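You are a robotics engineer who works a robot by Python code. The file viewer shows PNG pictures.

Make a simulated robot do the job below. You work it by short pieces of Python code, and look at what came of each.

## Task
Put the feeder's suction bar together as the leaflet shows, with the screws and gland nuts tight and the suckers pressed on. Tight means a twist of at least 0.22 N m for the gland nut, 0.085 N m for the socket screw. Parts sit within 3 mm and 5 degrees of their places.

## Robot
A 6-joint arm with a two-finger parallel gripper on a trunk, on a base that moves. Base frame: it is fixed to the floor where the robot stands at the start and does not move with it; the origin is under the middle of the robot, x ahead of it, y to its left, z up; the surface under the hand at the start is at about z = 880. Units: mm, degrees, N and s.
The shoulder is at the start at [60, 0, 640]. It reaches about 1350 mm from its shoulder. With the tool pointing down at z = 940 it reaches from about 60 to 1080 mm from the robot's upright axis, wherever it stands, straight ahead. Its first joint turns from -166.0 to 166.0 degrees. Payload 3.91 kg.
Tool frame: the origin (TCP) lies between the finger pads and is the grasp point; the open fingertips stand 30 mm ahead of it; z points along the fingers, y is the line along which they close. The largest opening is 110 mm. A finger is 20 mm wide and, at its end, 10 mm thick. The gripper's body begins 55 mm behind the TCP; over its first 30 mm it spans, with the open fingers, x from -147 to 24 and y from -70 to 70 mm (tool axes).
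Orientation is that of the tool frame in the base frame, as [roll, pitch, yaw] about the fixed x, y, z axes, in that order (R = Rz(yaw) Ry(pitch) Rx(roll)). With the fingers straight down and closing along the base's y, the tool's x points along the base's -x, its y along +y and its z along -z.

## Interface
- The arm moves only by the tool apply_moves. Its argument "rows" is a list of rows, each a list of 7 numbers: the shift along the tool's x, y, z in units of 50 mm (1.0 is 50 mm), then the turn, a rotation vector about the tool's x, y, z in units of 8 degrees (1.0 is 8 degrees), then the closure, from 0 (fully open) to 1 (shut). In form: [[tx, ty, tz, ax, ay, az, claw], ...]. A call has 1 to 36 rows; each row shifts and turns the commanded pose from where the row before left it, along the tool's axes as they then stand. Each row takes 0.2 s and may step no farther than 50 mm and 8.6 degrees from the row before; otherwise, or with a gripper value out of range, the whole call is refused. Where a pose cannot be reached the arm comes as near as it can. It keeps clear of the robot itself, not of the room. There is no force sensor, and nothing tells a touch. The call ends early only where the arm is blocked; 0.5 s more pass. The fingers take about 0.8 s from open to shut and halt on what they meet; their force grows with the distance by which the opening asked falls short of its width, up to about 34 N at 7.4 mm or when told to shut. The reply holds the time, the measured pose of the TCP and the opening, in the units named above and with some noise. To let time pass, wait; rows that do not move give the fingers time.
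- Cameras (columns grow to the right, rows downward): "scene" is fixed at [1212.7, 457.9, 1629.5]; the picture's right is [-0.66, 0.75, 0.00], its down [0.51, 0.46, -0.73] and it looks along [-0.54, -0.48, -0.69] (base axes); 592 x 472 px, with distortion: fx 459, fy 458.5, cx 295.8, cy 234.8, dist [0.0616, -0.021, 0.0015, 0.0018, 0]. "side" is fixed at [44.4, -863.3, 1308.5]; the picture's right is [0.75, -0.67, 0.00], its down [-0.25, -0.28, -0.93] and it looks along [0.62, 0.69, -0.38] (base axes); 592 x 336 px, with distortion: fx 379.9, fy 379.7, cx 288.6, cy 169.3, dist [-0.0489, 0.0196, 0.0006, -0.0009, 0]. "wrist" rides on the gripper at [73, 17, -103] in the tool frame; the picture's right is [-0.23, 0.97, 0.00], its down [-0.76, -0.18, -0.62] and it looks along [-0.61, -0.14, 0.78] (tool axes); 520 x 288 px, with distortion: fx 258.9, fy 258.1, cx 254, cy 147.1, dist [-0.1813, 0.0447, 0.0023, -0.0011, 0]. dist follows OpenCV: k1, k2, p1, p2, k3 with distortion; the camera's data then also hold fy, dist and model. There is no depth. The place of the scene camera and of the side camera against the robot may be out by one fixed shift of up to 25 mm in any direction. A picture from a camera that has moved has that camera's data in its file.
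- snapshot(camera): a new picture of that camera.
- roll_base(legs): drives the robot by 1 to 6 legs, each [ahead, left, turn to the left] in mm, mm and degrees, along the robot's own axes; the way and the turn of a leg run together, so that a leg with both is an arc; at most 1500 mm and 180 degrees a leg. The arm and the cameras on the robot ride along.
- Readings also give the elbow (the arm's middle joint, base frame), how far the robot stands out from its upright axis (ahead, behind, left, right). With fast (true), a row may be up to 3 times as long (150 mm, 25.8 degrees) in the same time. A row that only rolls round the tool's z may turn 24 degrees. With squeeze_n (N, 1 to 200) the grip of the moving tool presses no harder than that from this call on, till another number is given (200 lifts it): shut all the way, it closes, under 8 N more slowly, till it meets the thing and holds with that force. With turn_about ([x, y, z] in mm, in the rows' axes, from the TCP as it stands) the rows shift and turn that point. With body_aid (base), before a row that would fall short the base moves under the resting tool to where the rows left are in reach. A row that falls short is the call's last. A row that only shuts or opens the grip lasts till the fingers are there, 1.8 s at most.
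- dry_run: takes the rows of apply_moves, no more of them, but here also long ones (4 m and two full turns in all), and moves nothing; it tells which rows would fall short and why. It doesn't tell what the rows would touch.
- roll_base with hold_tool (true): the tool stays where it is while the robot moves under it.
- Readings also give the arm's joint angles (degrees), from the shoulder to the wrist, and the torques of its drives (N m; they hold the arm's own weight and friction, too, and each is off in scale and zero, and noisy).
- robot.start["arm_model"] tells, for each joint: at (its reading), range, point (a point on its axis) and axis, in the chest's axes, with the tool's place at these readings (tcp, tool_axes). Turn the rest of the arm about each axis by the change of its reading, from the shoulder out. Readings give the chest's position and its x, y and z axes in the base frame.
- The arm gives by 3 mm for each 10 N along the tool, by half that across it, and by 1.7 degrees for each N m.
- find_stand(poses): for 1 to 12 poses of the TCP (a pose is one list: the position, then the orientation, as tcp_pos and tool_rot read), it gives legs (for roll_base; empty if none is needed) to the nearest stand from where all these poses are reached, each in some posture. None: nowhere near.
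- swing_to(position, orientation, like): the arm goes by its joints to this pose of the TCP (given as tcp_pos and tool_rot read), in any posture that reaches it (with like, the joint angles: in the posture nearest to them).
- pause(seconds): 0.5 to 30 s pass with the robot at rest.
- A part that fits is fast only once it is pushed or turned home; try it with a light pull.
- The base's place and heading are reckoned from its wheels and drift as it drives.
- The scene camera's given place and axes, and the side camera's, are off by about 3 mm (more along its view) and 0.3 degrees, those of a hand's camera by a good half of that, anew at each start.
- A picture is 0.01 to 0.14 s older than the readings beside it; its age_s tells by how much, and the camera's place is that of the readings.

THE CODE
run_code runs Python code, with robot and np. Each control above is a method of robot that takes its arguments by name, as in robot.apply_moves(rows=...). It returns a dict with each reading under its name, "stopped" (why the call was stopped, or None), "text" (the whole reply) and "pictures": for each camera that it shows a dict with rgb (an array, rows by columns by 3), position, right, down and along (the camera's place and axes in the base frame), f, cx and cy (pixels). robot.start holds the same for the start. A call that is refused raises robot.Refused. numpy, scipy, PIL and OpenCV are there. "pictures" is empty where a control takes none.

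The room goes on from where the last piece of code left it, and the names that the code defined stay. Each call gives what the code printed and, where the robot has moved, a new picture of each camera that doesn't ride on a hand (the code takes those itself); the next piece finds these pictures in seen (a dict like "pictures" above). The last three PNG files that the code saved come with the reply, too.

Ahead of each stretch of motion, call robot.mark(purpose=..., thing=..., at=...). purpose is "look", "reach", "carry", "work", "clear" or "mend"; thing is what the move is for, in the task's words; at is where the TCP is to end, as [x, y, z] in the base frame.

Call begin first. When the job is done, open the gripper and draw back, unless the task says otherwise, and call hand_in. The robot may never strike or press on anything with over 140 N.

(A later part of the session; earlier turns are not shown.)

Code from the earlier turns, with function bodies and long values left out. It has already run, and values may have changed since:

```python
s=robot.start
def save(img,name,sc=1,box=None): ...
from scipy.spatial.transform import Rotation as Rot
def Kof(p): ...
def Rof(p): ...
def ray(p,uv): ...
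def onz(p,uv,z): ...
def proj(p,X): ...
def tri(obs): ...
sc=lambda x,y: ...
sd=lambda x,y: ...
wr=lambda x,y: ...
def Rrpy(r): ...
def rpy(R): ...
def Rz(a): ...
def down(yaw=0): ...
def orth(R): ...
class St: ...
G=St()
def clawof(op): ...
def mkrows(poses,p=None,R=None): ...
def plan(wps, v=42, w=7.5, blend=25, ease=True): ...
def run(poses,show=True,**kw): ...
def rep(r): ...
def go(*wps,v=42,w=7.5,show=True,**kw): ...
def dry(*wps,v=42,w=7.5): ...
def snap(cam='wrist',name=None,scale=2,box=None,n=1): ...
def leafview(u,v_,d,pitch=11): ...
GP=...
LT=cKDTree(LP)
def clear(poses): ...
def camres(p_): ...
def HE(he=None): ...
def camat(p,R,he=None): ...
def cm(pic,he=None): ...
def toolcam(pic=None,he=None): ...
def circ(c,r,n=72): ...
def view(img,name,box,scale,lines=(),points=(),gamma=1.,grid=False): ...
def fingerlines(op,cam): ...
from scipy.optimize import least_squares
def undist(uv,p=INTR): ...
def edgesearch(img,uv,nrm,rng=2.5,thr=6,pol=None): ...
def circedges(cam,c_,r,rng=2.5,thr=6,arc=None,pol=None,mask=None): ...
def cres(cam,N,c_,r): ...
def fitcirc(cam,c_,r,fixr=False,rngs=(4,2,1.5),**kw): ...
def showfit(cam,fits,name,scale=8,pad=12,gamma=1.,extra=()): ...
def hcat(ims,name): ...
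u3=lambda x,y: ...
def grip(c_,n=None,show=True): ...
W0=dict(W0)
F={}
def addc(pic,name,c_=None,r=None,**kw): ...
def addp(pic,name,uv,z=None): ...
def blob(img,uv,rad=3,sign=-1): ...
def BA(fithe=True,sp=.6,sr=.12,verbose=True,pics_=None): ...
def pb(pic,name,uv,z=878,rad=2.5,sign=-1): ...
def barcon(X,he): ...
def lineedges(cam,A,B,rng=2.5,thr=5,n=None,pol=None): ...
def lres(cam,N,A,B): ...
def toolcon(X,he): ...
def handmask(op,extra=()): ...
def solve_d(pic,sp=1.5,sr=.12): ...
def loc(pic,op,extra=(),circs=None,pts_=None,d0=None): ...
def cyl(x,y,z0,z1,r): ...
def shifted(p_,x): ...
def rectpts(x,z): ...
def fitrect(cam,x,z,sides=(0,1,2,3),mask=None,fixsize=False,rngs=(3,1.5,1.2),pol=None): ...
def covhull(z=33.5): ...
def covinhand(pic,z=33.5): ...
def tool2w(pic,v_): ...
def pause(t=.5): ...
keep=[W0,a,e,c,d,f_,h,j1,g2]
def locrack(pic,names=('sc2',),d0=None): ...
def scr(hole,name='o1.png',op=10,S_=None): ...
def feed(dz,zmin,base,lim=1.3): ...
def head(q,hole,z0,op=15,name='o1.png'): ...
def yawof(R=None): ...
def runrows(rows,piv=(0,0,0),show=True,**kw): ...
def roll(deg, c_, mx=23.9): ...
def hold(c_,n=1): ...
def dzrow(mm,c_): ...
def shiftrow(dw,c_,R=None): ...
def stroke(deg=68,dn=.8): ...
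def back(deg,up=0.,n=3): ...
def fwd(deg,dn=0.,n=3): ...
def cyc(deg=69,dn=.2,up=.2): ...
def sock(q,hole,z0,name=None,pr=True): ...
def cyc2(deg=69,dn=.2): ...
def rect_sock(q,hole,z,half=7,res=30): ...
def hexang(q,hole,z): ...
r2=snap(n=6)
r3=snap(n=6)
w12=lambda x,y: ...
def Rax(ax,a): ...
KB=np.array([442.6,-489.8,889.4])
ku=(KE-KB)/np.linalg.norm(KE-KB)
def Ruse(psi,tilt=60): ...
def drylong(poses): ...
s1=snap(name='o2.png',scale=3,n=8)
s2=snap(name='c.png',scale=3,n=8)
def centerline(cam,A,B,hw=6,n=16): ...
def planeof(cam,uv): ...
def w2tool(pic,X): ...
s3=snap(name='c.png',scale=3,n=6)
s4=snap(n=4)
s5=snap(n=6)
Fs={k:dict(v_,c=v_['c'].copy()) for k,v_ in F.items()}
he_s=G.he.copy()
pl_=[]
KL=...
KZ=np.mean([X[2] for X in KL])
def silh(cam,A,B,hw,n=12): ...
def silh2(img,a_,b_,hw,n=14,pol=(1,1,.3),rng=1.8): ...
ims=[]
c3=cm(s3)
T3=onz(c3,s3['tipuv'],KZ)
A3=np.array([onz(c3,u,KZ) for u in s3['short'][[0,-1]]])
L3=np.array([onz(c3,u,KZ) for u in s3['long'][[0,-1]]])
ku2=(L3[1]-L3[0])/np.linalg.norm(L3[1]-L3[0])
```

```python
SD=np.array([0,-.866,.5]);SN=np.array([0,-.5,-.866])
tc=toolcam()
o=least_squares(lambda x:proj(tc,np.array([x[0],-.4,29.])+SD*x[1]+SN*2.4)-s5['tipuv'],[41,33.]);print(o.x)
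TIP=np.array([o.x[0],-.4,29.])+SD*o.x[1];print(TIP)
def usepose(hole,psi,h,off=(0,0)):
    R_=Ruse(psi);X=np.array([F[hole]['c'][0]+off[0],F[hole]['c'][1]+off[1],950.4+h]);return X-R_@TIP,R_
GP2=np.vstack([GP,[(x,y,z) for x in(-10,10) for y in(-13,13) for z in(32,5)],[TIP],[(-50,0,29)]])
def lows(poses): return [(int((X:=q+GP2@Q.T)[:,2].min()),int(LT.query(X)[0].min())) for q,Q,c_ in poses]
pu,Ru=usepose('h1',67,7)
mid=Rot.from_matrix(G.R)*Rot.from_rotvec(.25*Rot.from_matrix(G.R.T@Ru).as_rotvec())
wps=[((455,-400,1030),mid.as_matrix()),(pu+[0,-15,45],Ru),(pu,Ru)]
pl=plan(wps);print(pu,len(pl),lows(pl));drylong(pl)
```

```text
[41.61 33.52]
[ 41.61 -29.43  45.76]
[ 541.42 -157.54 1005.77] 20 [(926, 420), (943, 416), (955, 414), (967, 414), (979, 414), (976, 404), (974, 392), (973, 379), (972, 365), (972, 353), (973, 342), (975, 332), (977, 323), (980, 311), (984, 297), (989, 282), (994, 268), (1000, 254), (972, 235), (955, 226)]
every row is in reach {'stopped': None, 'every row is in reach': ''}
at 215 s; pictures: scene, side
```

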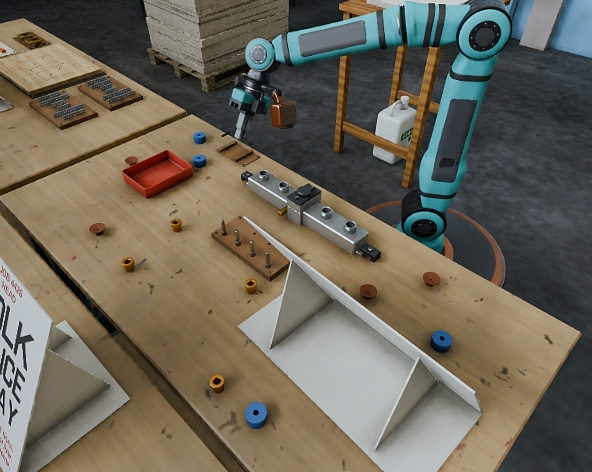

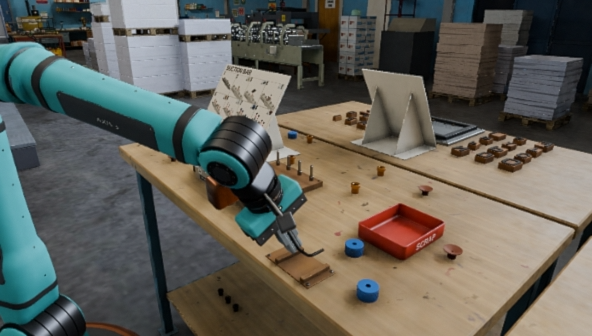

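```python
robot.mark(purpose='carry',thing='hex key',at=(pu-[0,0,10]).tolist())
run(pl)
u1=snap(name='c.png',scale=3,n=6)
```

```text
t 219.3 tcp [539.9, -157.6, 1006.0] err [-1.52 -0.06  0.23] rot err [0.22, 0.01, -0.0] open 4.1 q [38.1, -6.0, 0.0, 113.9, 57.2, 93.5, -23.1] tq [0.21, -16.64, 0.8, -19.82, 0.82, 0.79, -0.12]
at 219 s; pictures: scene, side, c.png
```

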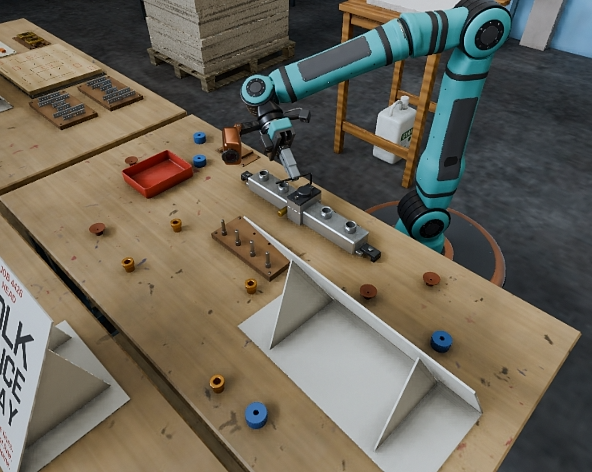

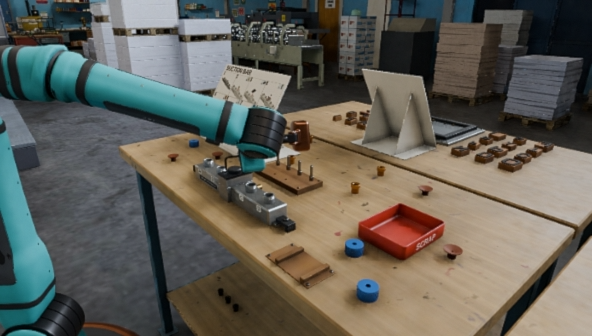

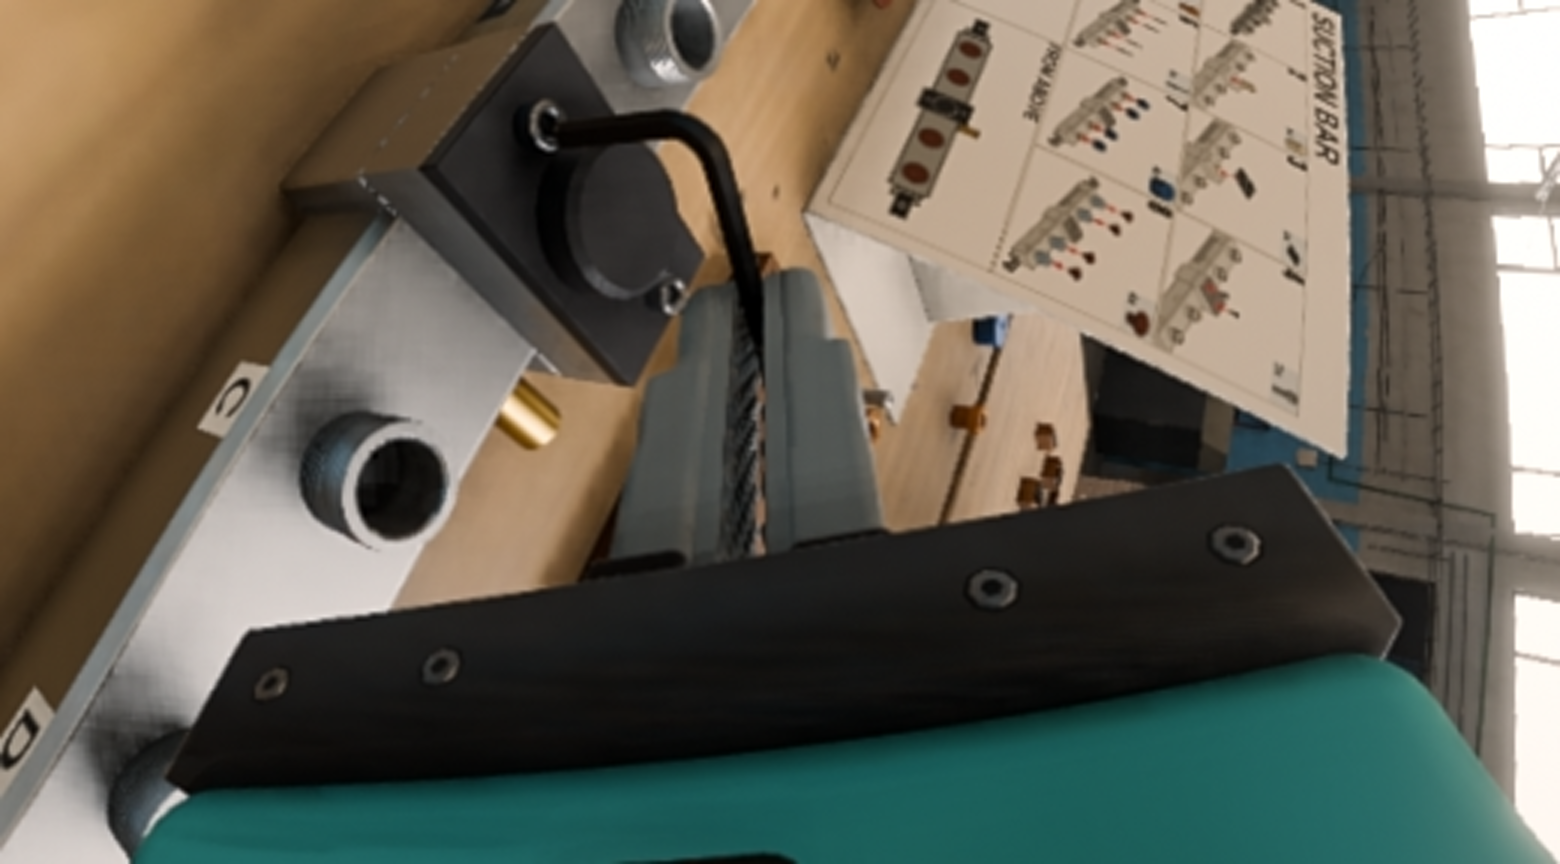

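```python
KH=[np.array([(x,y,z) for x in(-50,45) for y in(-4,3) for z in(26,32)]),np.vstack([circ([0,0,0],3.5,8)[:,[0,2,1]]+TIP,circ([0,0,0],3.5,8)[:,[0,2,1]]+[41.6,0,29]])]
def keylook(hole,name='o1.png',d0=(0,0,0,0,0,0),n=6,q=None):
    q=q or snap(n=n);loc(q,5,KH,pts_=[],d0=d0);ck=cm(q);tc=toolcam(q)
    H_=np.array([*F[hole]['c'][:2],950.4]);e_=tool2w(q,TIP)-H_;print('tip-socket',e_)
    ring=TIP+np.array([(np.cos(t)*2.89)*np.array([1,0,0])+(np.sin(t)*2.89)*SN for t in np.arange(6)*np.pi/3])
    box=(165,22,215,66)
    L_=[proj(ck,circ(H_,4.8)),proj(ck,circ(H_,2.9)),proj(tc,ring)]
    hcat([view(q['rgb'],None,box,14,L_,gamma=.5),view(q['rgb'],None,box,14,gamma=.5)],name);q['e']=e_;return q
keylook('h1',q=u1)
ck=cm(u1);view(u1['rgb'],'o2.png',(90,0,260,200),5,[proj(ck,circ(F[n]['c'],F[n]['r'])) for n in('b2','b3')]+[proj(ck,circ([*F[n]['c'][:2],950.4],4.8)) for n in('h1','h2')],gamma=.6);
```

```text
loc 75 d [ 0.16 -2.78 -1.09  0.13  0.02 -0.1 ] tcp [ 541.58 -160.32 1004.68] cost 51.5 ['b2', 'b3']
tip-socket [ 0.22 -2.62  6.01]
at 219 s; pictures: o1.png, o2.png
```

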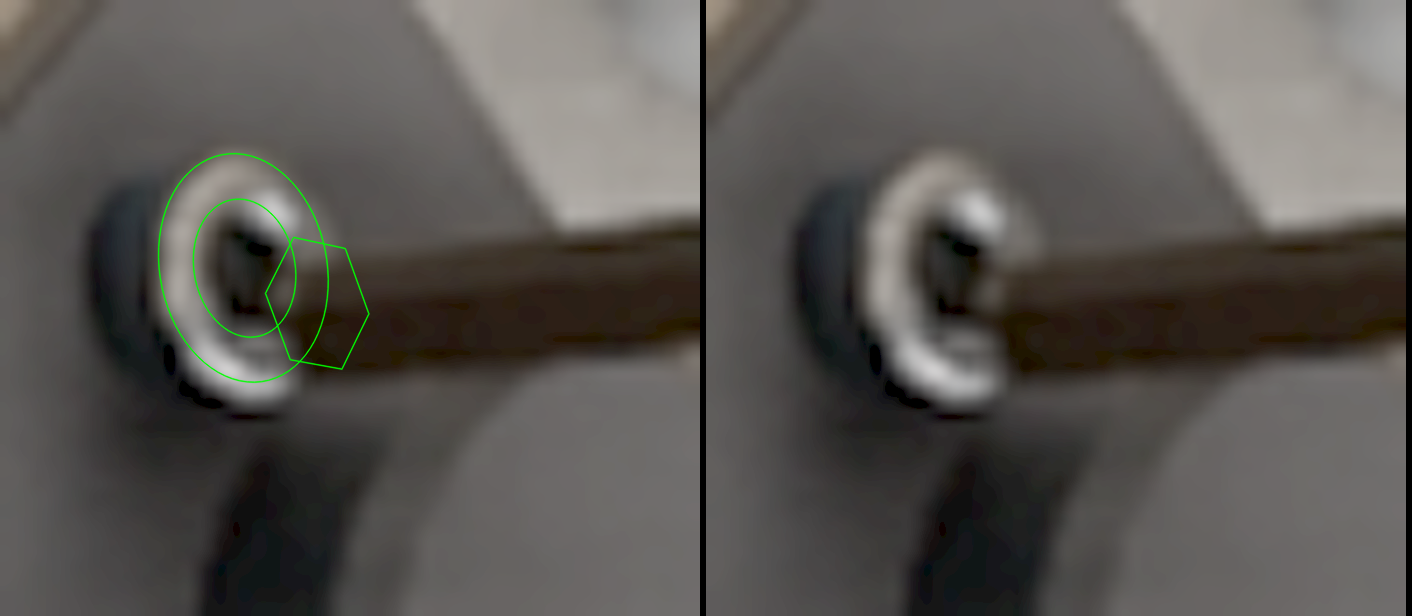

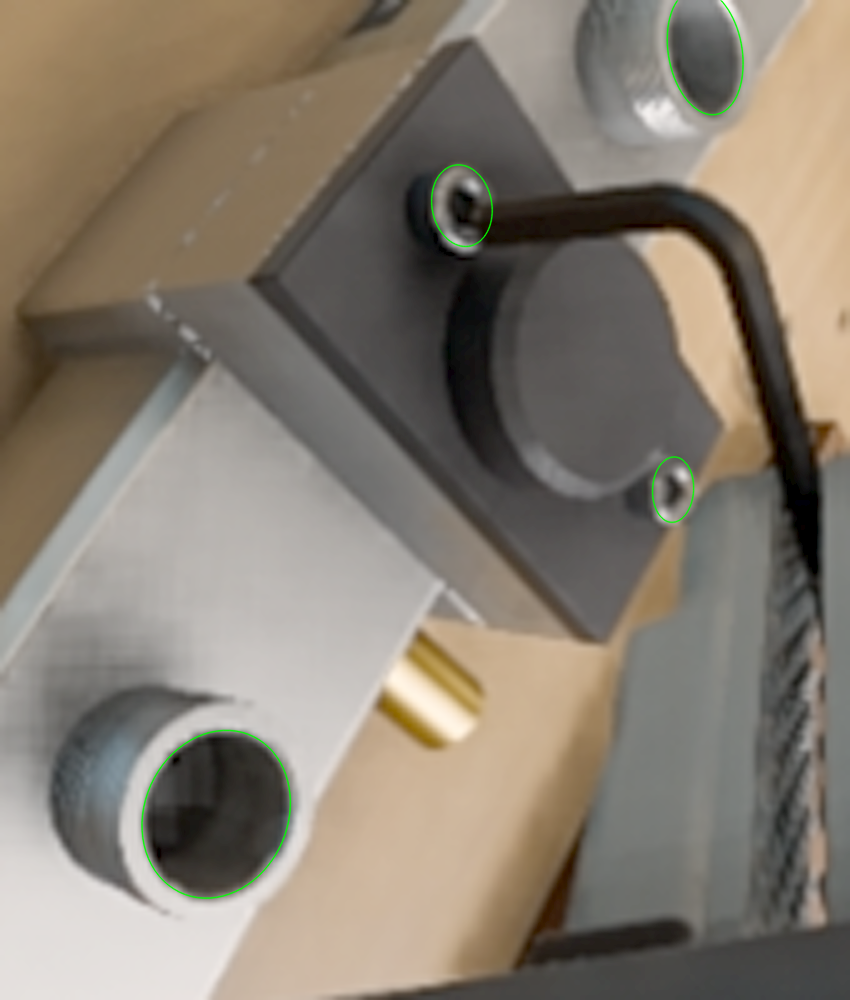

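```python
tc=toolcam();Ns=undist(s5['short'])
def rtip(x):
    A=np.array([x[0],-.4,29.]);return np.r_[lres(tc,Ns,A,A+SD*30)/3,proj(tc,A+SD*x[1]+SN*2.4)[0]-s5['tipuv'][0]]
o=least_squares(rtip,[41,33.]);print(o.x,o.fun*3);TIP=np.array([o.x[0],-.4,29.])+SD*o.x[1]
m_,wd,E=silh2(u1['rgb'],(191,44),(214,41),4.4);print('same in hand?',lres(tc,undist(m_),TIP,TIP-SD*30))
def ringfit(q,hole,mask=None):
    return fitcirc(cm(q),np.array([*F[hole]['c'][:2],950.4]),4.8,fixr=True,rngs=(1.5,1.2,1),pol=(-1,-1,-1),thr=10,mask=mask)
for hole,qs in(('h1',(u1,s1,r3,r2)),('h2',(u1,s1,G.pics[54],G.pics[56],G.pics[58]))):
    ob=[]
    for q in qs:
        f=ringfit(q,hole,handmask(5,KH) if q is u1 else None);ob.append((cm(q),proj(cm(q),f['c'])));print(hole,q['id'],f['c']-F[hole]['c'],f['n'],'%.2f'%f['rms'])
    print(tri(ob)[0]-F[hole]['c'],tri(ob)[1])
```

```text
[40.93 33.87] [-0.16 -0.17 -0.12 -0.02 -0.08 -0.02  0.04  0.15  0.05 -0.11 -0.04  0.15
  0.16  0.13  0.  ]
same in hand? [0.38 0.45 0.47 0.6  0.39 0.74 0.75 0.54 0.21 0.38 0.49 0.49 0.04 0.04]
h1 75 [ 0.44 -0.15 11.2 ] 20 0.22
h1 70 [ 0.22  0.07 11.2 ] 32 0.20
h1 67 [ 0.41 -0.1  11.2 ] 29 0.32
h1 66 [ 0.51 -0.32 11.2 ] 27 0.16
[ 0.23 -0.23 11.52] [0.13, 0.23, 0.07, 0.18]
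h2 75 [ 0.51 -0.5  11.19] 12 0.46
h2 70 [ 0.12 -0.15 11.19] 20 0.31
h2 54 [ 0.01 -0.53 11.19] 28 0.38
h2 56 [ 0.11 -0.46 11.19] 24 0.50
h2 58 [ 0.41 -0.11 11.19] 26 0.31
[ 0.19 -0.36 11.25] [0.3, 0.21, 0.25, 0.13, 0.33]
at 219 s; pictures: none, as the robot has not moved
```

```python
SOCK={'h1':F['h1']['c']+[.25,-.2,11.4],'h2':F['h2']['c']+[.2,-.35,11.3]}
def keylook(hole,name='o1.png',d0=None,n=6,q=None):
    d0=G.lastd if d0 is None else d0
    q=q or snap(n=n);loc(q,5,KH,pts_=[],d0=d0);G.lastd=q['d'].copy();ck=cm(q);tc=toolcam(q)
    H_=SOCK[hole];e_=tool2w(q,TIP)-H_
    f=fitcirc(ck,H_,4.8,fixr=True,rngs=(1.5,1.2,1),pol=(-1,-1,-1),thr=10,mask=handmask(5,KH))
    m_,wd,E=silh2(q['rgb'],(193,43.8),(214,41),4.4);sh=lres(tc,undist(m_),TIP,TIP-SD*30)
    print('tip-socket',e_,'ring seen off',(f['c']-H_)[:2],'key shift px',np.median(sh) if len(sh) else None)
    ring=TIP+np.array([(np.cos(t)*2.89)*np.array([1,0,0])+(np.sin(t)*2.89)*SN for t in np.arange(6)*np.pi/3])
    box=(165,22,215,66)
    L_=[proj(ck,circ(H_,4.8)),proj(ck,circ(H_,2.9)),proj(tc,ring)]
    hcat([view(q['rgb'],None,box,14,L_,gamma=.5),view(q['rgb'],None,box,14,gamma=.5)],name);q['e']=e_;return q
G.lastd=u1['d'].copy();e_=tool2w(u1,TIP)-SOCK['h1'];print(e_)
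robot.mark(purpose='work',thing='socket screw',at=(G.p-[0,0,8]).tolist())
go((G.p-[e_[0],e_[1]-.3,e_[2]-1.7],),v=4)
u2=keylook('h1')
```

```text
[ 0.59 -2.69  5.46]
t 220.1 tcp [539.0, -153.3, 1002.8] err [-1.83  1.25  0.8 ] rot err [0.22, 0.01, -0.0] open 4.1 q [37.8, -6.2, 0.0, 114.5, 57.2, 93.1, -23.3] tq [-0.49, -16.38, 0.74, -19.86, 0.88, 0.83, -0.16]
loc 76 d [-0.69 -1.68 -0.48  0.12  0.05  0.  ] tcp [ 540.14 -156.23 1001.53] cost 51.0 ['b2', 'b3']
tip-socket [-0.95  1.35  2.32] ring seen off [-0.18  0.27] key shift px 0.3802271863839393
at 220 s; pictures: scene, side, o1.png
```

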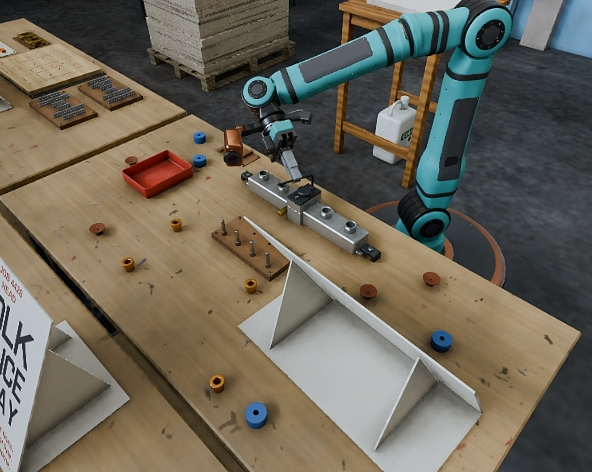

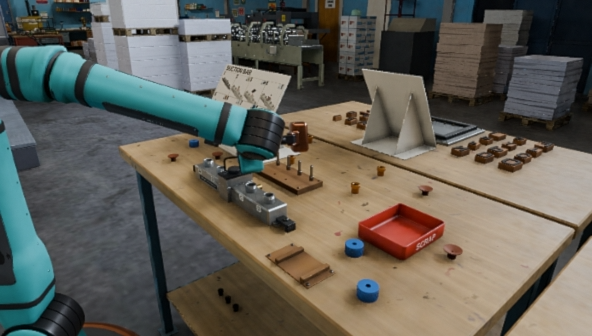

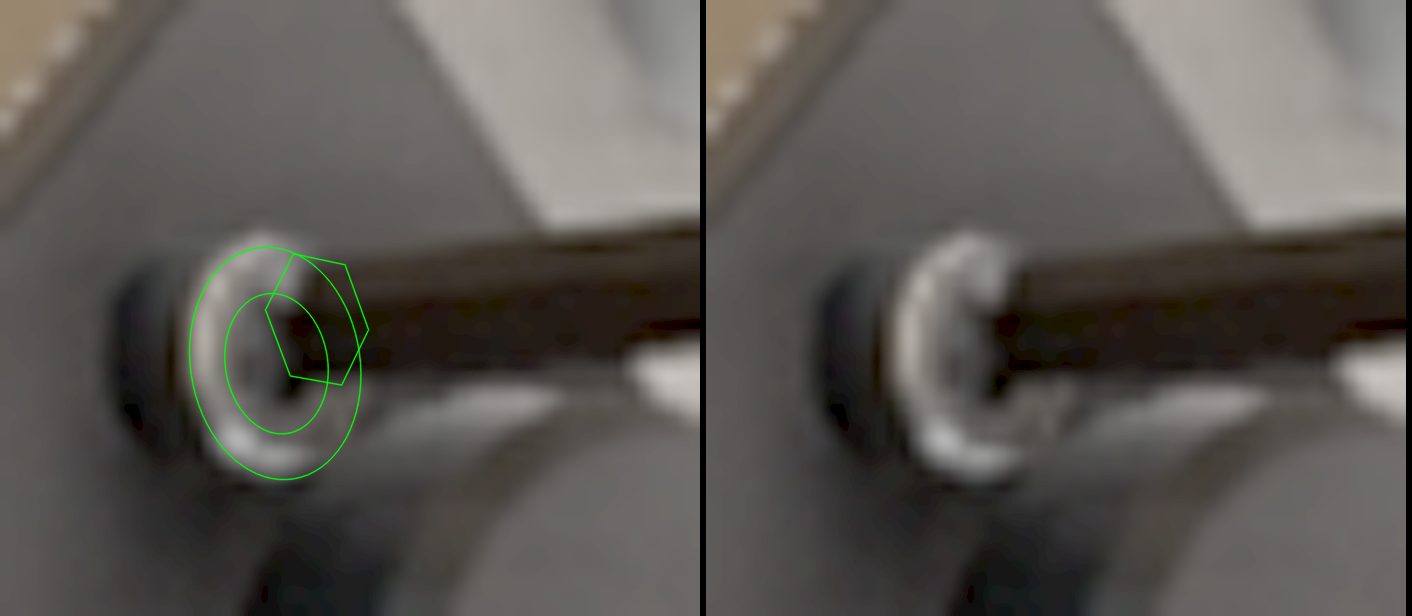

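```python
run([(G.p+[.7,-.95,-1.0],G.R,1)])
u3_=keylook('h1')
```

```text
t 220.7 tcp [540.3, -154.6, 1002.1] err [-1.23  0.9   1.1 ] rot err [0.22, 0.01, -0.0] open 4.1 q [37.9, -6.1, 0.0, 114.5, 57.2, 93.1, -23.4] tq [-0.82, -15.64, 0.52, -19.89, 0.91, 0.79, -0.19]
loc 77 d [-0.43 -2.01 -0.44  0.08  0.02  0.  ] tcp [ 541.1  -157.51 1000.56] cost 56.8 ['b2', 'b3']
tip-socket [0.04 0.02 1.31] ring seen off [ 0.02 -0.13] key shift px 0.32550944591803876
at 221 s; pictures: scene, side, o1.png
```

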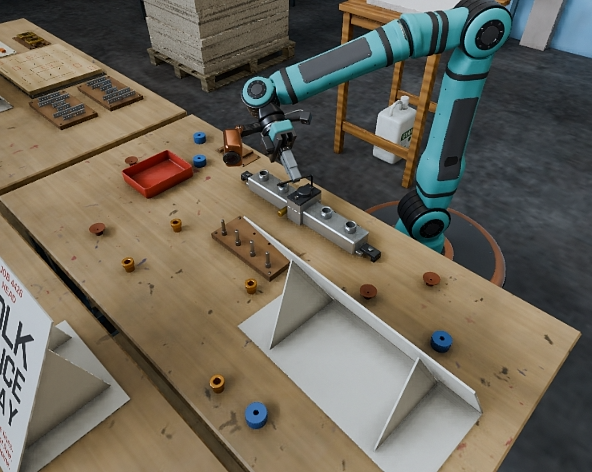

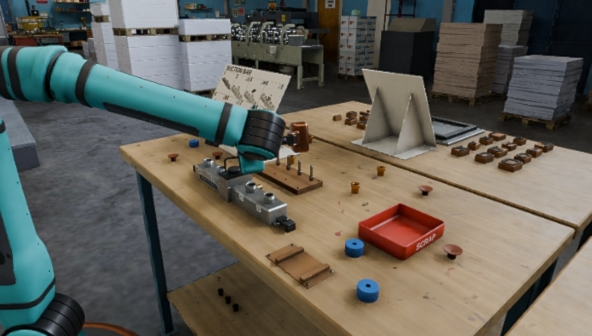

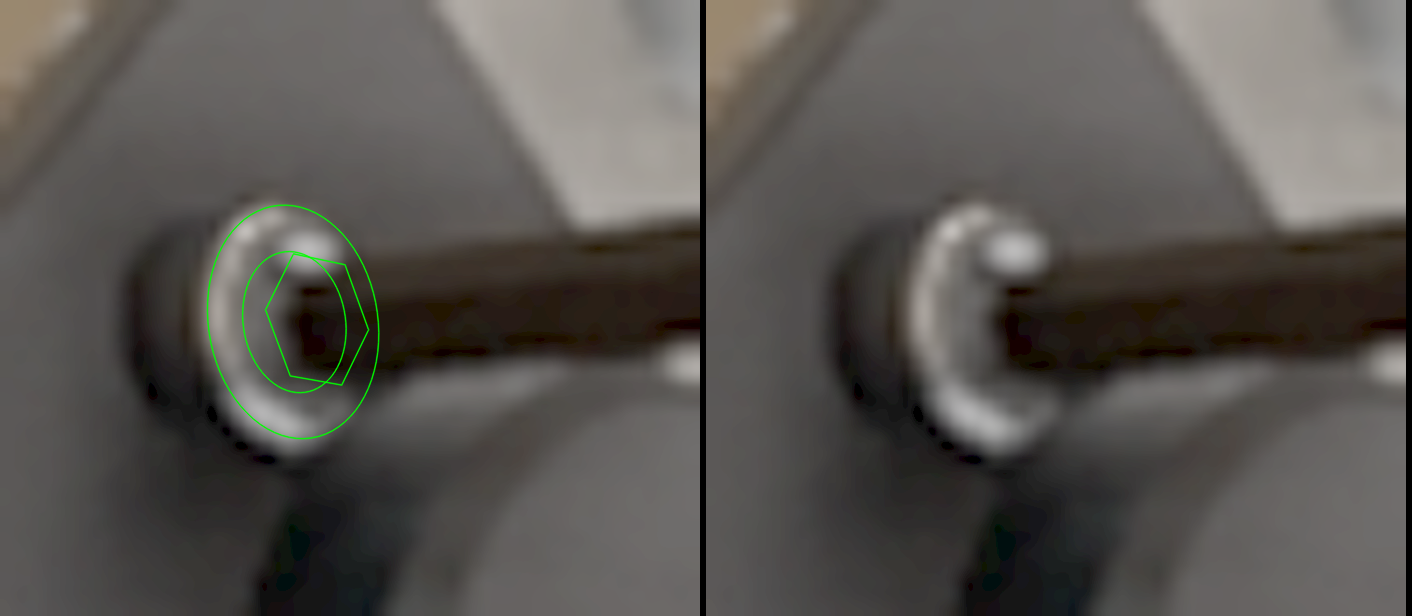

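```python
run([(G.p+[0,0,-2.2],G.R,1)])
u4=keylook('h1')
```

```text
t 221.3 tcp [540.8, -154.5, 999.2] err [-0.73  1.    0.4 ] rot err [0.28, -0.12, -0.0] open 4.1 q [37.9, -6.0, 0.0, 114.6, 57.2, 93.0, -23.7] tq [0.08, -16.12, 0.33, -19.77, 0.87, 0.77, -0.16]
loc 78 d [ 0.15 -2.28 -0.63  0.08  0.04  0.01] tcp [ 541.67 -157.78  998.18] cost 60.5 ['b2', 'b3']
tip-socket [ 0.59 -0.24 -1.06] ring seen off [ 0.2 -0.1] key shift px 0.39353098795710045
at 221 s; pictures: scene, side, o1.png
```

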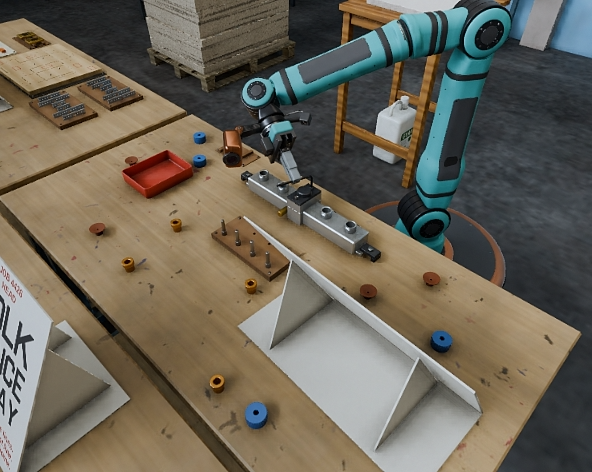

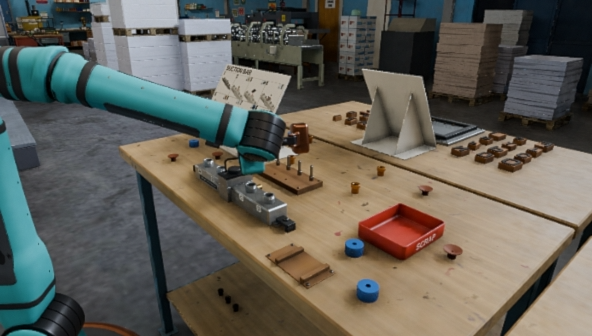

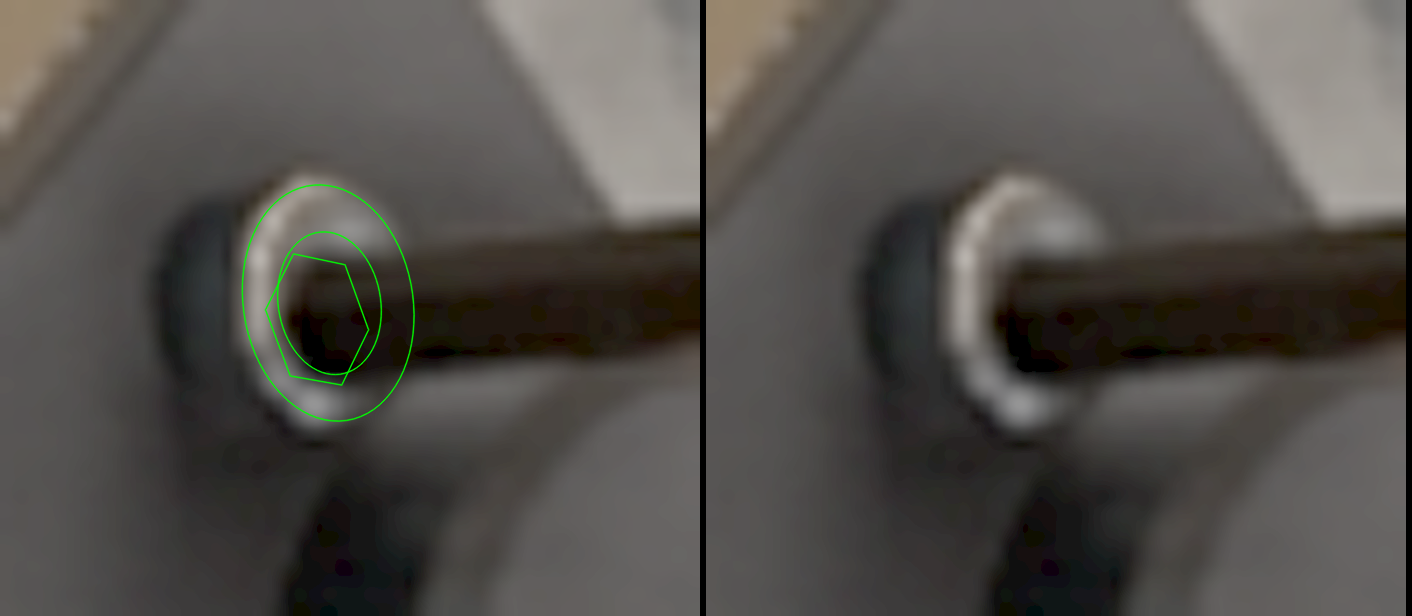

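```python
run([(G.p+[-.4,.2,-1.8],G.R,1)])
u5=keylook('h1')
```

```text
t 221.6 tcp [540.4, -154.2, 998.9] err [-0.73  1.1   1.9 ] rot err [0.32, -0.03, -0.0] open 4.1 q [37.9, -6.0, 0.0, 114.7, 57.3, 93.0, -23.6] tq [0.0, -13.75, 0.58, -16.78, 0.05, 0.8, -0.24]
loc 79 d [ 0.24 -2.22  0.76  0.17  0.03 -0.08] tcp [ 541.36 -157.52  997.77] cost 58.2 ['b2', 'b3']
tip-socket [ 0.35  0.13 -1.42] ring seen off [-0.01 -0.1 ] key shift px 0.3220807275691807
at 222 s; pictures: scene, side, o1.png
```

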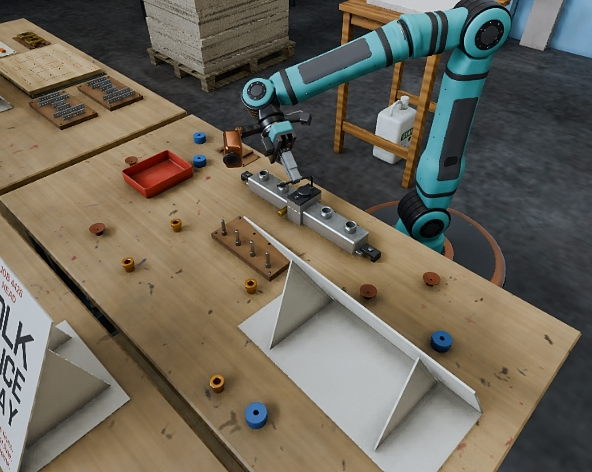

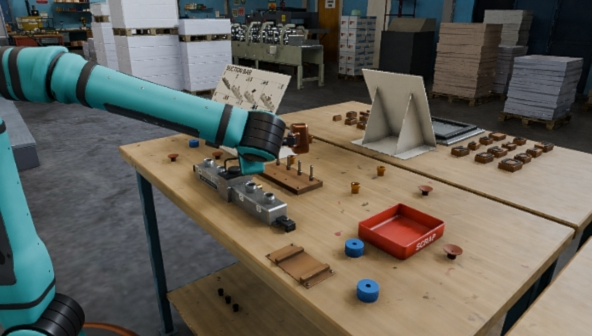

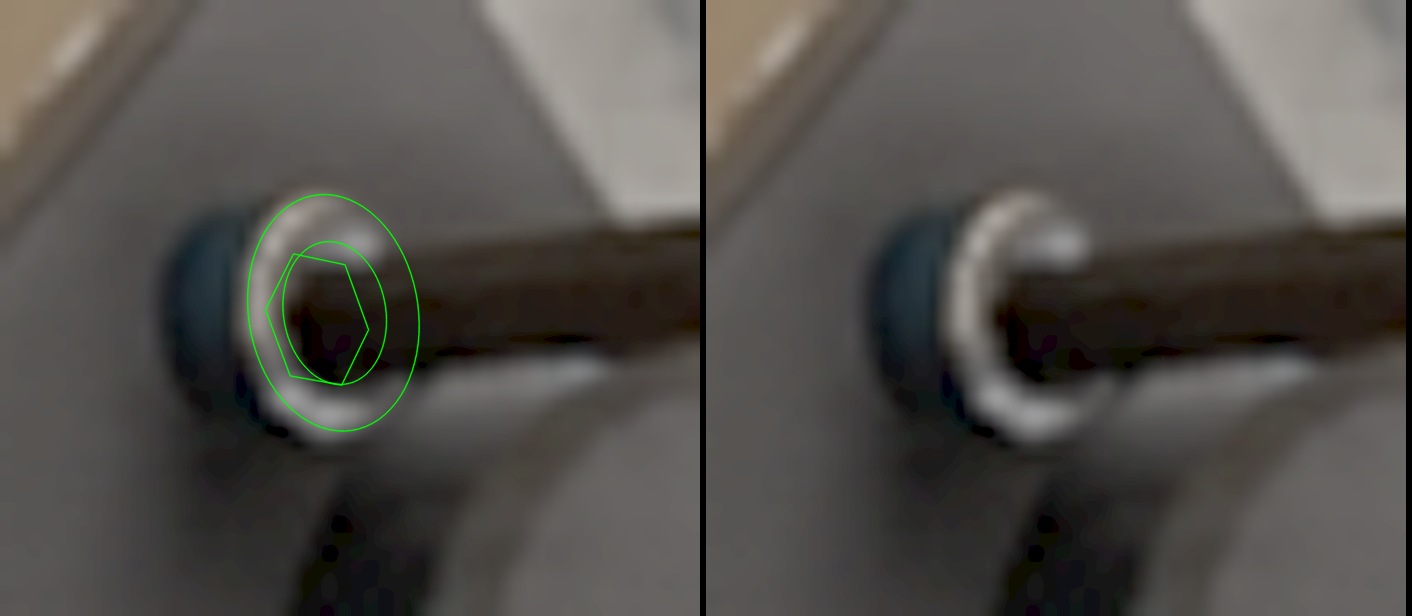

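```python
AM=s['arm_model']
def jac(r):
    q=np.array(r['joint angles'])-np.array(AM['at']);Rc=np.array(r['chest axes']).T;pc=np.array(r['chest position'])
    R=np.eye(3);t=np.zeros(3);out=[]
    for i in range(7):
        a_=np.array(AM['axis'][i]);p_=np.array(AM['point'][i])
        if not a_.any(): continue
        aw=R@a_;pw=R@p_+t;out.append((Rc@aw,Rc@pw+pc));Q=Rax(aw,q[i]);R=Q@R;t=Q@(t-pw)+pw
    return out,Rc@(R@np.array(AM['tcp'])+t)+pc
def wrench(r,base,P):
    J,tcp=jac(r);P=np.array(P)+(tcp-np.array(r['tcp_pos']))
    dt=-(np.array(r['joint torques'])-np.array(base))[[0,1,3,4,5,6]]
    A=np.array([np.r_[np.cross(a_,(P-p_)/1000),a_[2]] for a_,p_ in J]);W=1/np.array([.45,.5,.35,.08,.08,.04])
    x=np.linalg.lstsq(A*W[:,None],dt*W,rcond=None)[0];sd_=np.sqrt(np.diag(np.linalg.inv((A*W[:,None]).T@(A*W[:,None]))));return x,sd_
BASE=np.mean([G.log[i][3]['joint torques'] for i in(-5,-4,-3,-2)],0);print(BASE,wrench(G.r,BASE,G.p+G.R@TIP))
def turnkey(deg,dw=(0,0,0),n=None):
    n=n or int(np.ceil(abs(deg)/5));P=G.p+G.R@TIP;poses=[]
    for i in range(1,n+1):
        R_=Rz(-deg*i/n)@G.R;poses.append((P+np.array(dw)*min(1,2*i/n)-R_@TIP,R_,1))
    r=run(poses);print('psi %.1f'%np.degrees(np.arctan2(G.R[1,2],G.R[0,2])),'F,Tz',wrench(r,BASE,G.p+G.R@TIP)[0]);return r
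turnkey(10,(-.2,0,.4))
u6=keylook('h1')
```

```text
[ -0.26 -16.2    0.6  -19.84   0.87   0.8   -0.16] (array([ 1.32, -1.61,  4.9 ,  0.02]), array([0.37, 0.62, 0.47, 0.07]))
t 222.4 tcp [533.3, -158.1, 998.6] err [-0.44  1.46  1.2 ] rot err [0.04, -0.5, 0.5] open 4.2 q [39.3, -9.1, 0.0, 117.8, 59.9, 86.3, -19.9] tq [0.65, -12.81, 0.7, -17.56, -0.16, 1.54, -0.13]
psi 57.0 F,Tz [ 3.95 -0.94  3.12  0.01]
loc 80 d [ 2.58 -1.3  -2.67 -0.05  0.07  0.11] tcp [ 536.32 -160.85  994.73] cost 20.3 ['b2']
tip-socket [ 2.32  0.79 -4.59] ring seen off [ 0.42 -0.95] key shift px 0.22727106060791485
at 222 s; pictures: scene, side, o1.png
```

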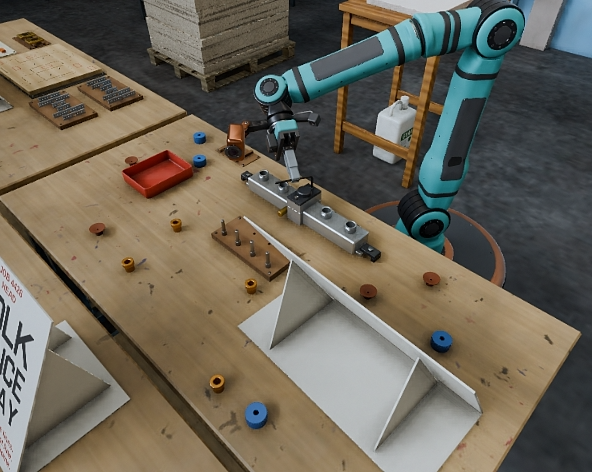

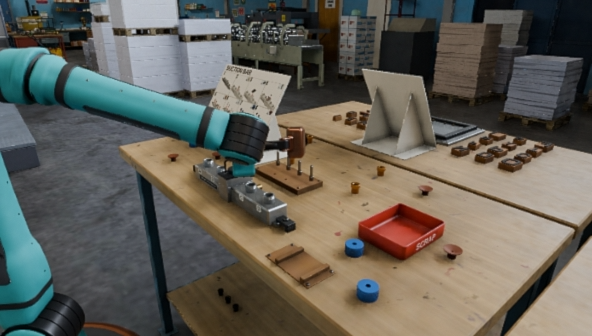

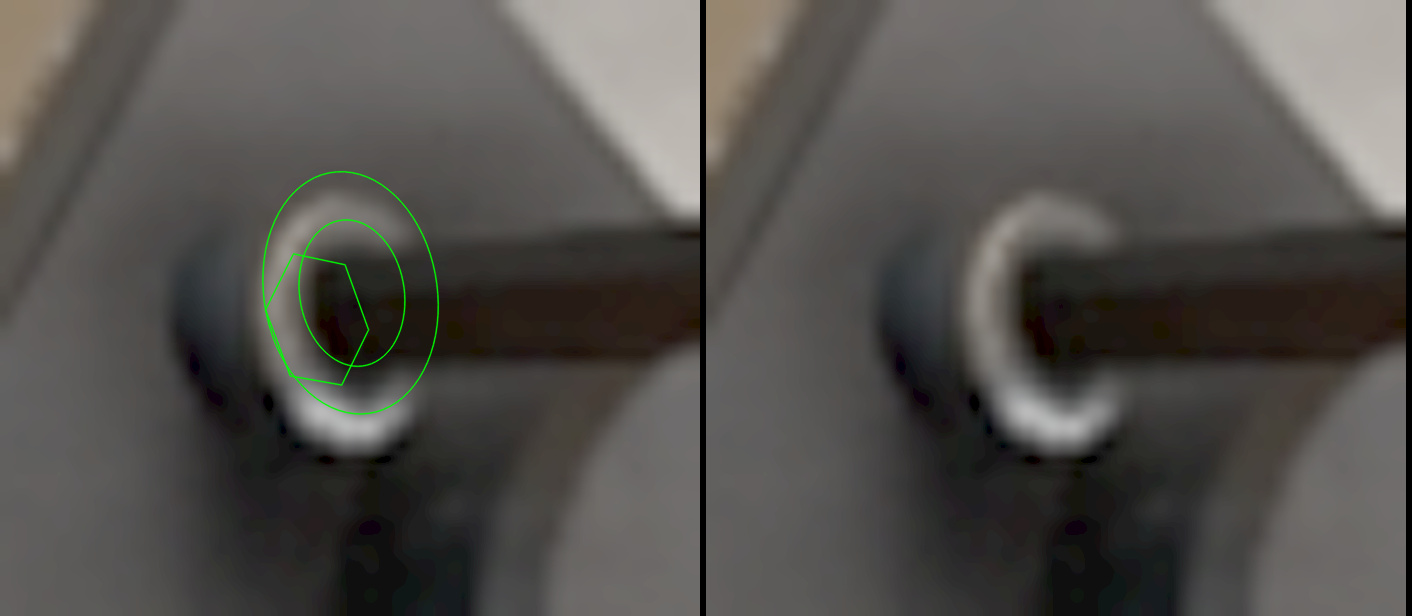

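```python
hcat([view(q['rgb'],None,(95,0,275,170),4,gamma=.6) for q in(u5,u6)],'o1.png')
a_=u5['rgb'].mean(2);b_=u6['rgb'].mean(2)
view(np.dstack([a_,b_,b_]).clip(0,255).astype(np.uint8),'o2.png',(165,20,275,120),10,gamma=.5);
```

```text
at 222 s; pictures: o1.png, o2.png
```

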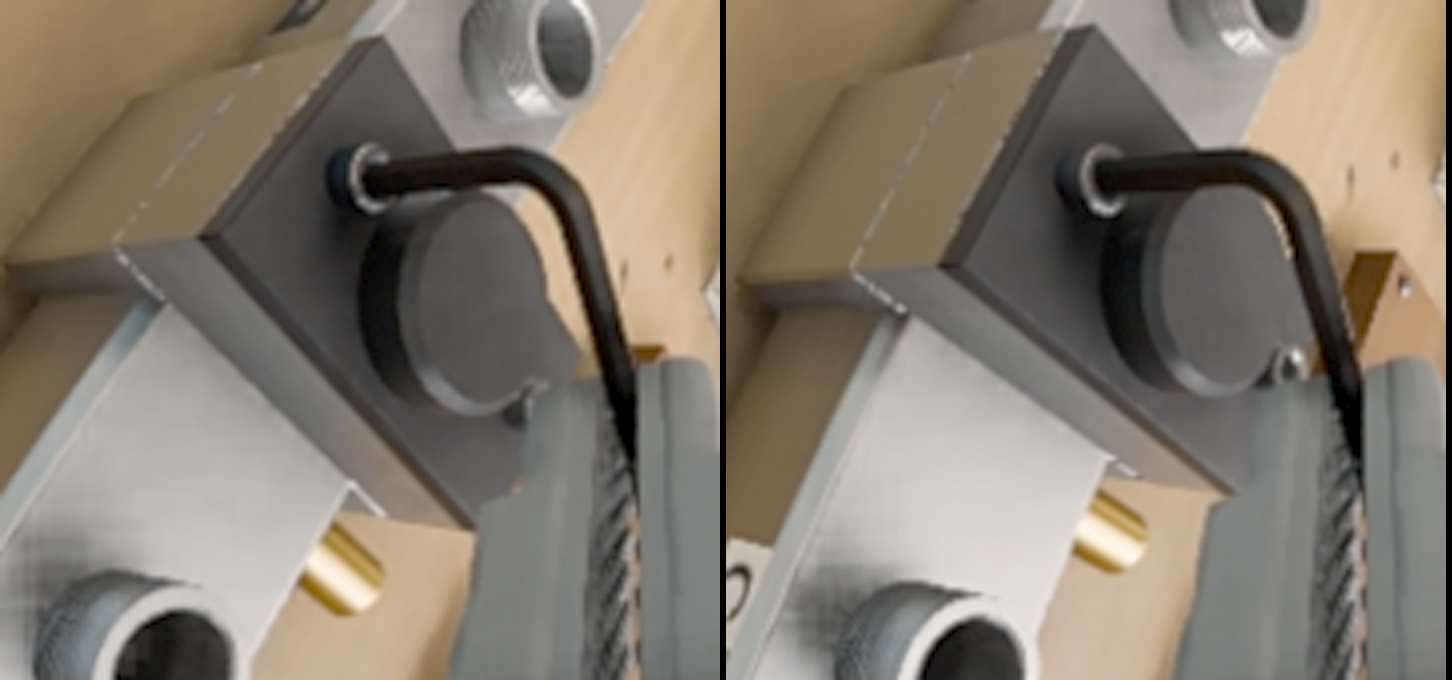

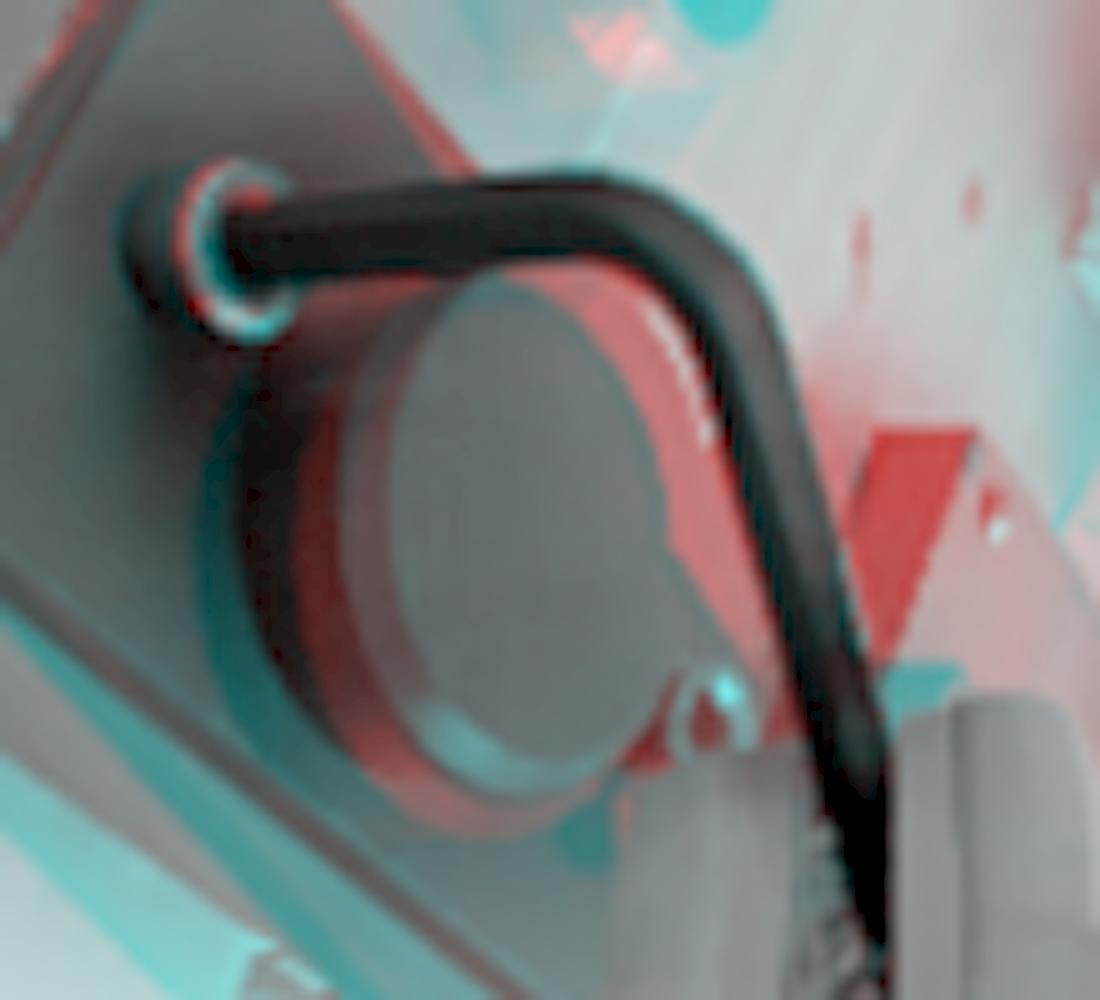

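```python
F['r1']=dict(c=SOCK['h1'].copy(),r=4.8,pol=(-1,-1,-1));F['r2']=dict(c=SOCK['h2'].copy(),r=4.8,pol=(-1,-1,-1))
mk=handmask(5,KH)
for q in(u1,u3_,u5,s1):
    f=fitcirc(cm(q),[539.9,-119.7,944.2],17.9,fixr=True,rngs=(2,1.5,1),pol=(1,1,1),arc=(0,70),mask=mk if q is not s1 else handmask(40));f2=fitcirc(cm(q),[539.9,-119.7,954.2],16.05,fixr=True,rngs=(2,1.5,1),thr=3,mask=mk if q is not s1 else handmask(40));print(q['id'],f['c'],f['n'],'%.2f'%f['rms'],f2['c'],f2['n'],'%.2f'%f2['rms'])
    if q is u5: showfit(cm(q),[f,f2],'o1.png',8,gamma=.6)
```

```text
75 [ 539.69 -119.65  944.2 ] 27 0.18 [ 540.59 -119.01  954.2 ] 67 0.31
77 [ 539.62 -119.67  944.2 ] 28 0.18 [ 540.54 -119.03  954.2 ] 79 0.33
79 [ 539.59 -119.72  944.2 ] 25 0.15 [ 540.59 -119.04  954.2 ] 69 0.21
  c [ 539.59 -119.72  944.2 ] r 17.90 rms 0.15 n 25
  c [ 540.59 -119.04  954.2 ] r 16.05 rms 0.21 n 69
70 [ 539.18 -119.81  944.2 ] 22 0.08 [ 540.03 -119.57  954.2 ] 52 0.36
at 222 s; pictures: o1.png
```

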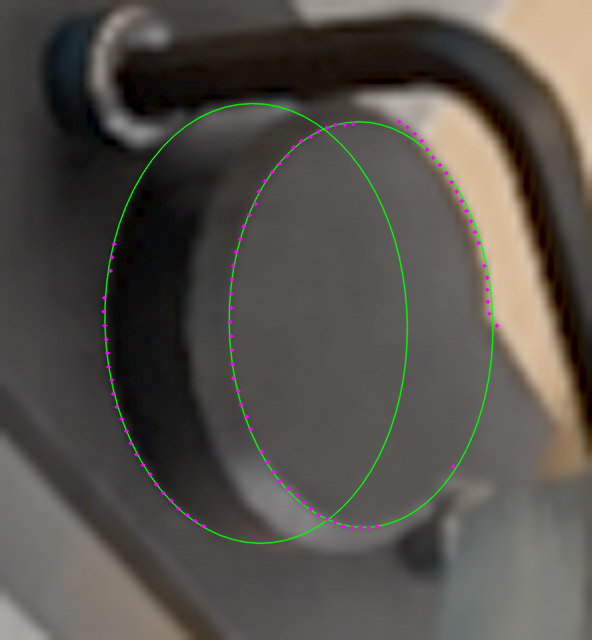

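```python
F['db']=dict(c=np.array([539.63,-119.68,944.2]),r=17.9,pol=(1,1,1),arc=(0,70));F['dt']=dict(c=np.array([539.9,-119.6,954.85]),r=16.05,pol=None)
def keylook(hole,name='o1.png',d0=None,n=6,q=None):
    d0=G.lastd if d0 is None else d0
    q=q or snap(n=n);q['d']=np.array(d0,float)
    ck=cm(q);f=fitcirc(ck,SOCK[hole],4.8,fixr=True,rngs=(3,1.5,1),pol=(-1,-1,-1),thr=10,mask=handmask(5,KH));q['d'][:3]-=f['c']-SOCK[hole]
    loc(q,5,KH,circs=['b2','b3','b4','r1','r2','db','dt'],pts_=[]);G.lastd=q['d'].copy();ck=cm(q);tc=toolcam(q)
    H_=SOCK[hole];e_=tool2w(q,TIP)-H_
    f=fitcirc(ck,H_,4.8,fixr=True,rngs=(1.5,1.2,1),pol=(-1,-1,-1),thr=10,mask=handmask(5,KH))
    m_,wd,E=silh2(q['rgb'],(195,43.5),(222,41),4.4,n=20);sh=lres(tc,undist(m_),TIP,TIP-SD*30)
    m2_,wd,E=silh2(q['rgb'],(239.9,59.7),(247.1,86),4.6,pol=None);sh2=lres(tc,undist(m2_),[40,-.4,29],[0,-.4,29])
    print('tip-socket',e_,'ring seen off',(f['c']-H_)[:2],'short px',np.polyval(np.polyfit(m_[:,0],sh,1),[192,222]) if len(sh)>3 else None,'long px',np.polyval(np.polyfit(m2_[:,1],sh2,1),[60,86]) if len(sh2)>3 else None)
    ring=TIP+np.array([(np.cos(t)*2.89)*np.array([1,0,0])+(np.sin(t)*2.89)*SN for t in np.arange(6)*np.pi/3])
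    box=(165,22,215,66)
    L_=[proj(ck,circ(H_,4.8)),proj(ck,circ(H_,2.9)),proj(tc,ring)]
    if name: hcat([view(q['rgb'],None,box,14,L_,gamma=.5),view(q['rgb'],None,box,14,gamma=.5)],name)
    q['e']=e_;return q
for q in(u3_,u4,u5): keylook('h1',None,d0=q['d'],q=q)
keylook('h1',d0=u5['d'],q=u6);
```

```text
loc 77 d [-0.53 -2.03 -0.33  0.07  0.02 -0.01] tcp [ 541.   -157.52 1000.67] cost 89.1 ['b2', 'b3', 'r1', 'db', 'dt']
tip-socket [-0.05  0.01  1.42] ring seen off [-0.01 -0.09] short px [0.42 0.24] long px [-0.18 -0.07]
loc 78 d [ 0.06 -2.32 -0.52  0.08 -0.01 -0.01] tcp [ 541.59 -157.82  998.28] cost 83.8 ['b2', 'b3', 'db', 'dt']
tip-socket [ 0.56 -0.27 -0.98] ring seen off [ 0.23 -0.05] short px [0.5  0.17] long px [-0.26 -0.1 ]
loc 79 d [ 0.09 -2.23  0.89  0.15 -0.03 -0.08] tcp [ 541.22 -157.53  997.89] cost 85.2 ['b2', 'b3', 'db', 'dt']
tip-socket [ 0.26  0.11 -1.33] ring seen off [-0.08 -0.07] short px [0.37 0.17] long px [-0.31 -0.17]
loc 80 d [ 1.13 -0.98 -1.18 -0.13  0.03  0.19] tcp [ 534.87 -160.54  996.22] cost 50.9 ['b2', 'db', 'dt']
tip-socket [ 0.85  1.02 -3.18] ring seen off [-0.    0.09] short px [0.05 0.52] long px [0.14 0.38]
at 222 s; pictures: o1.png
```

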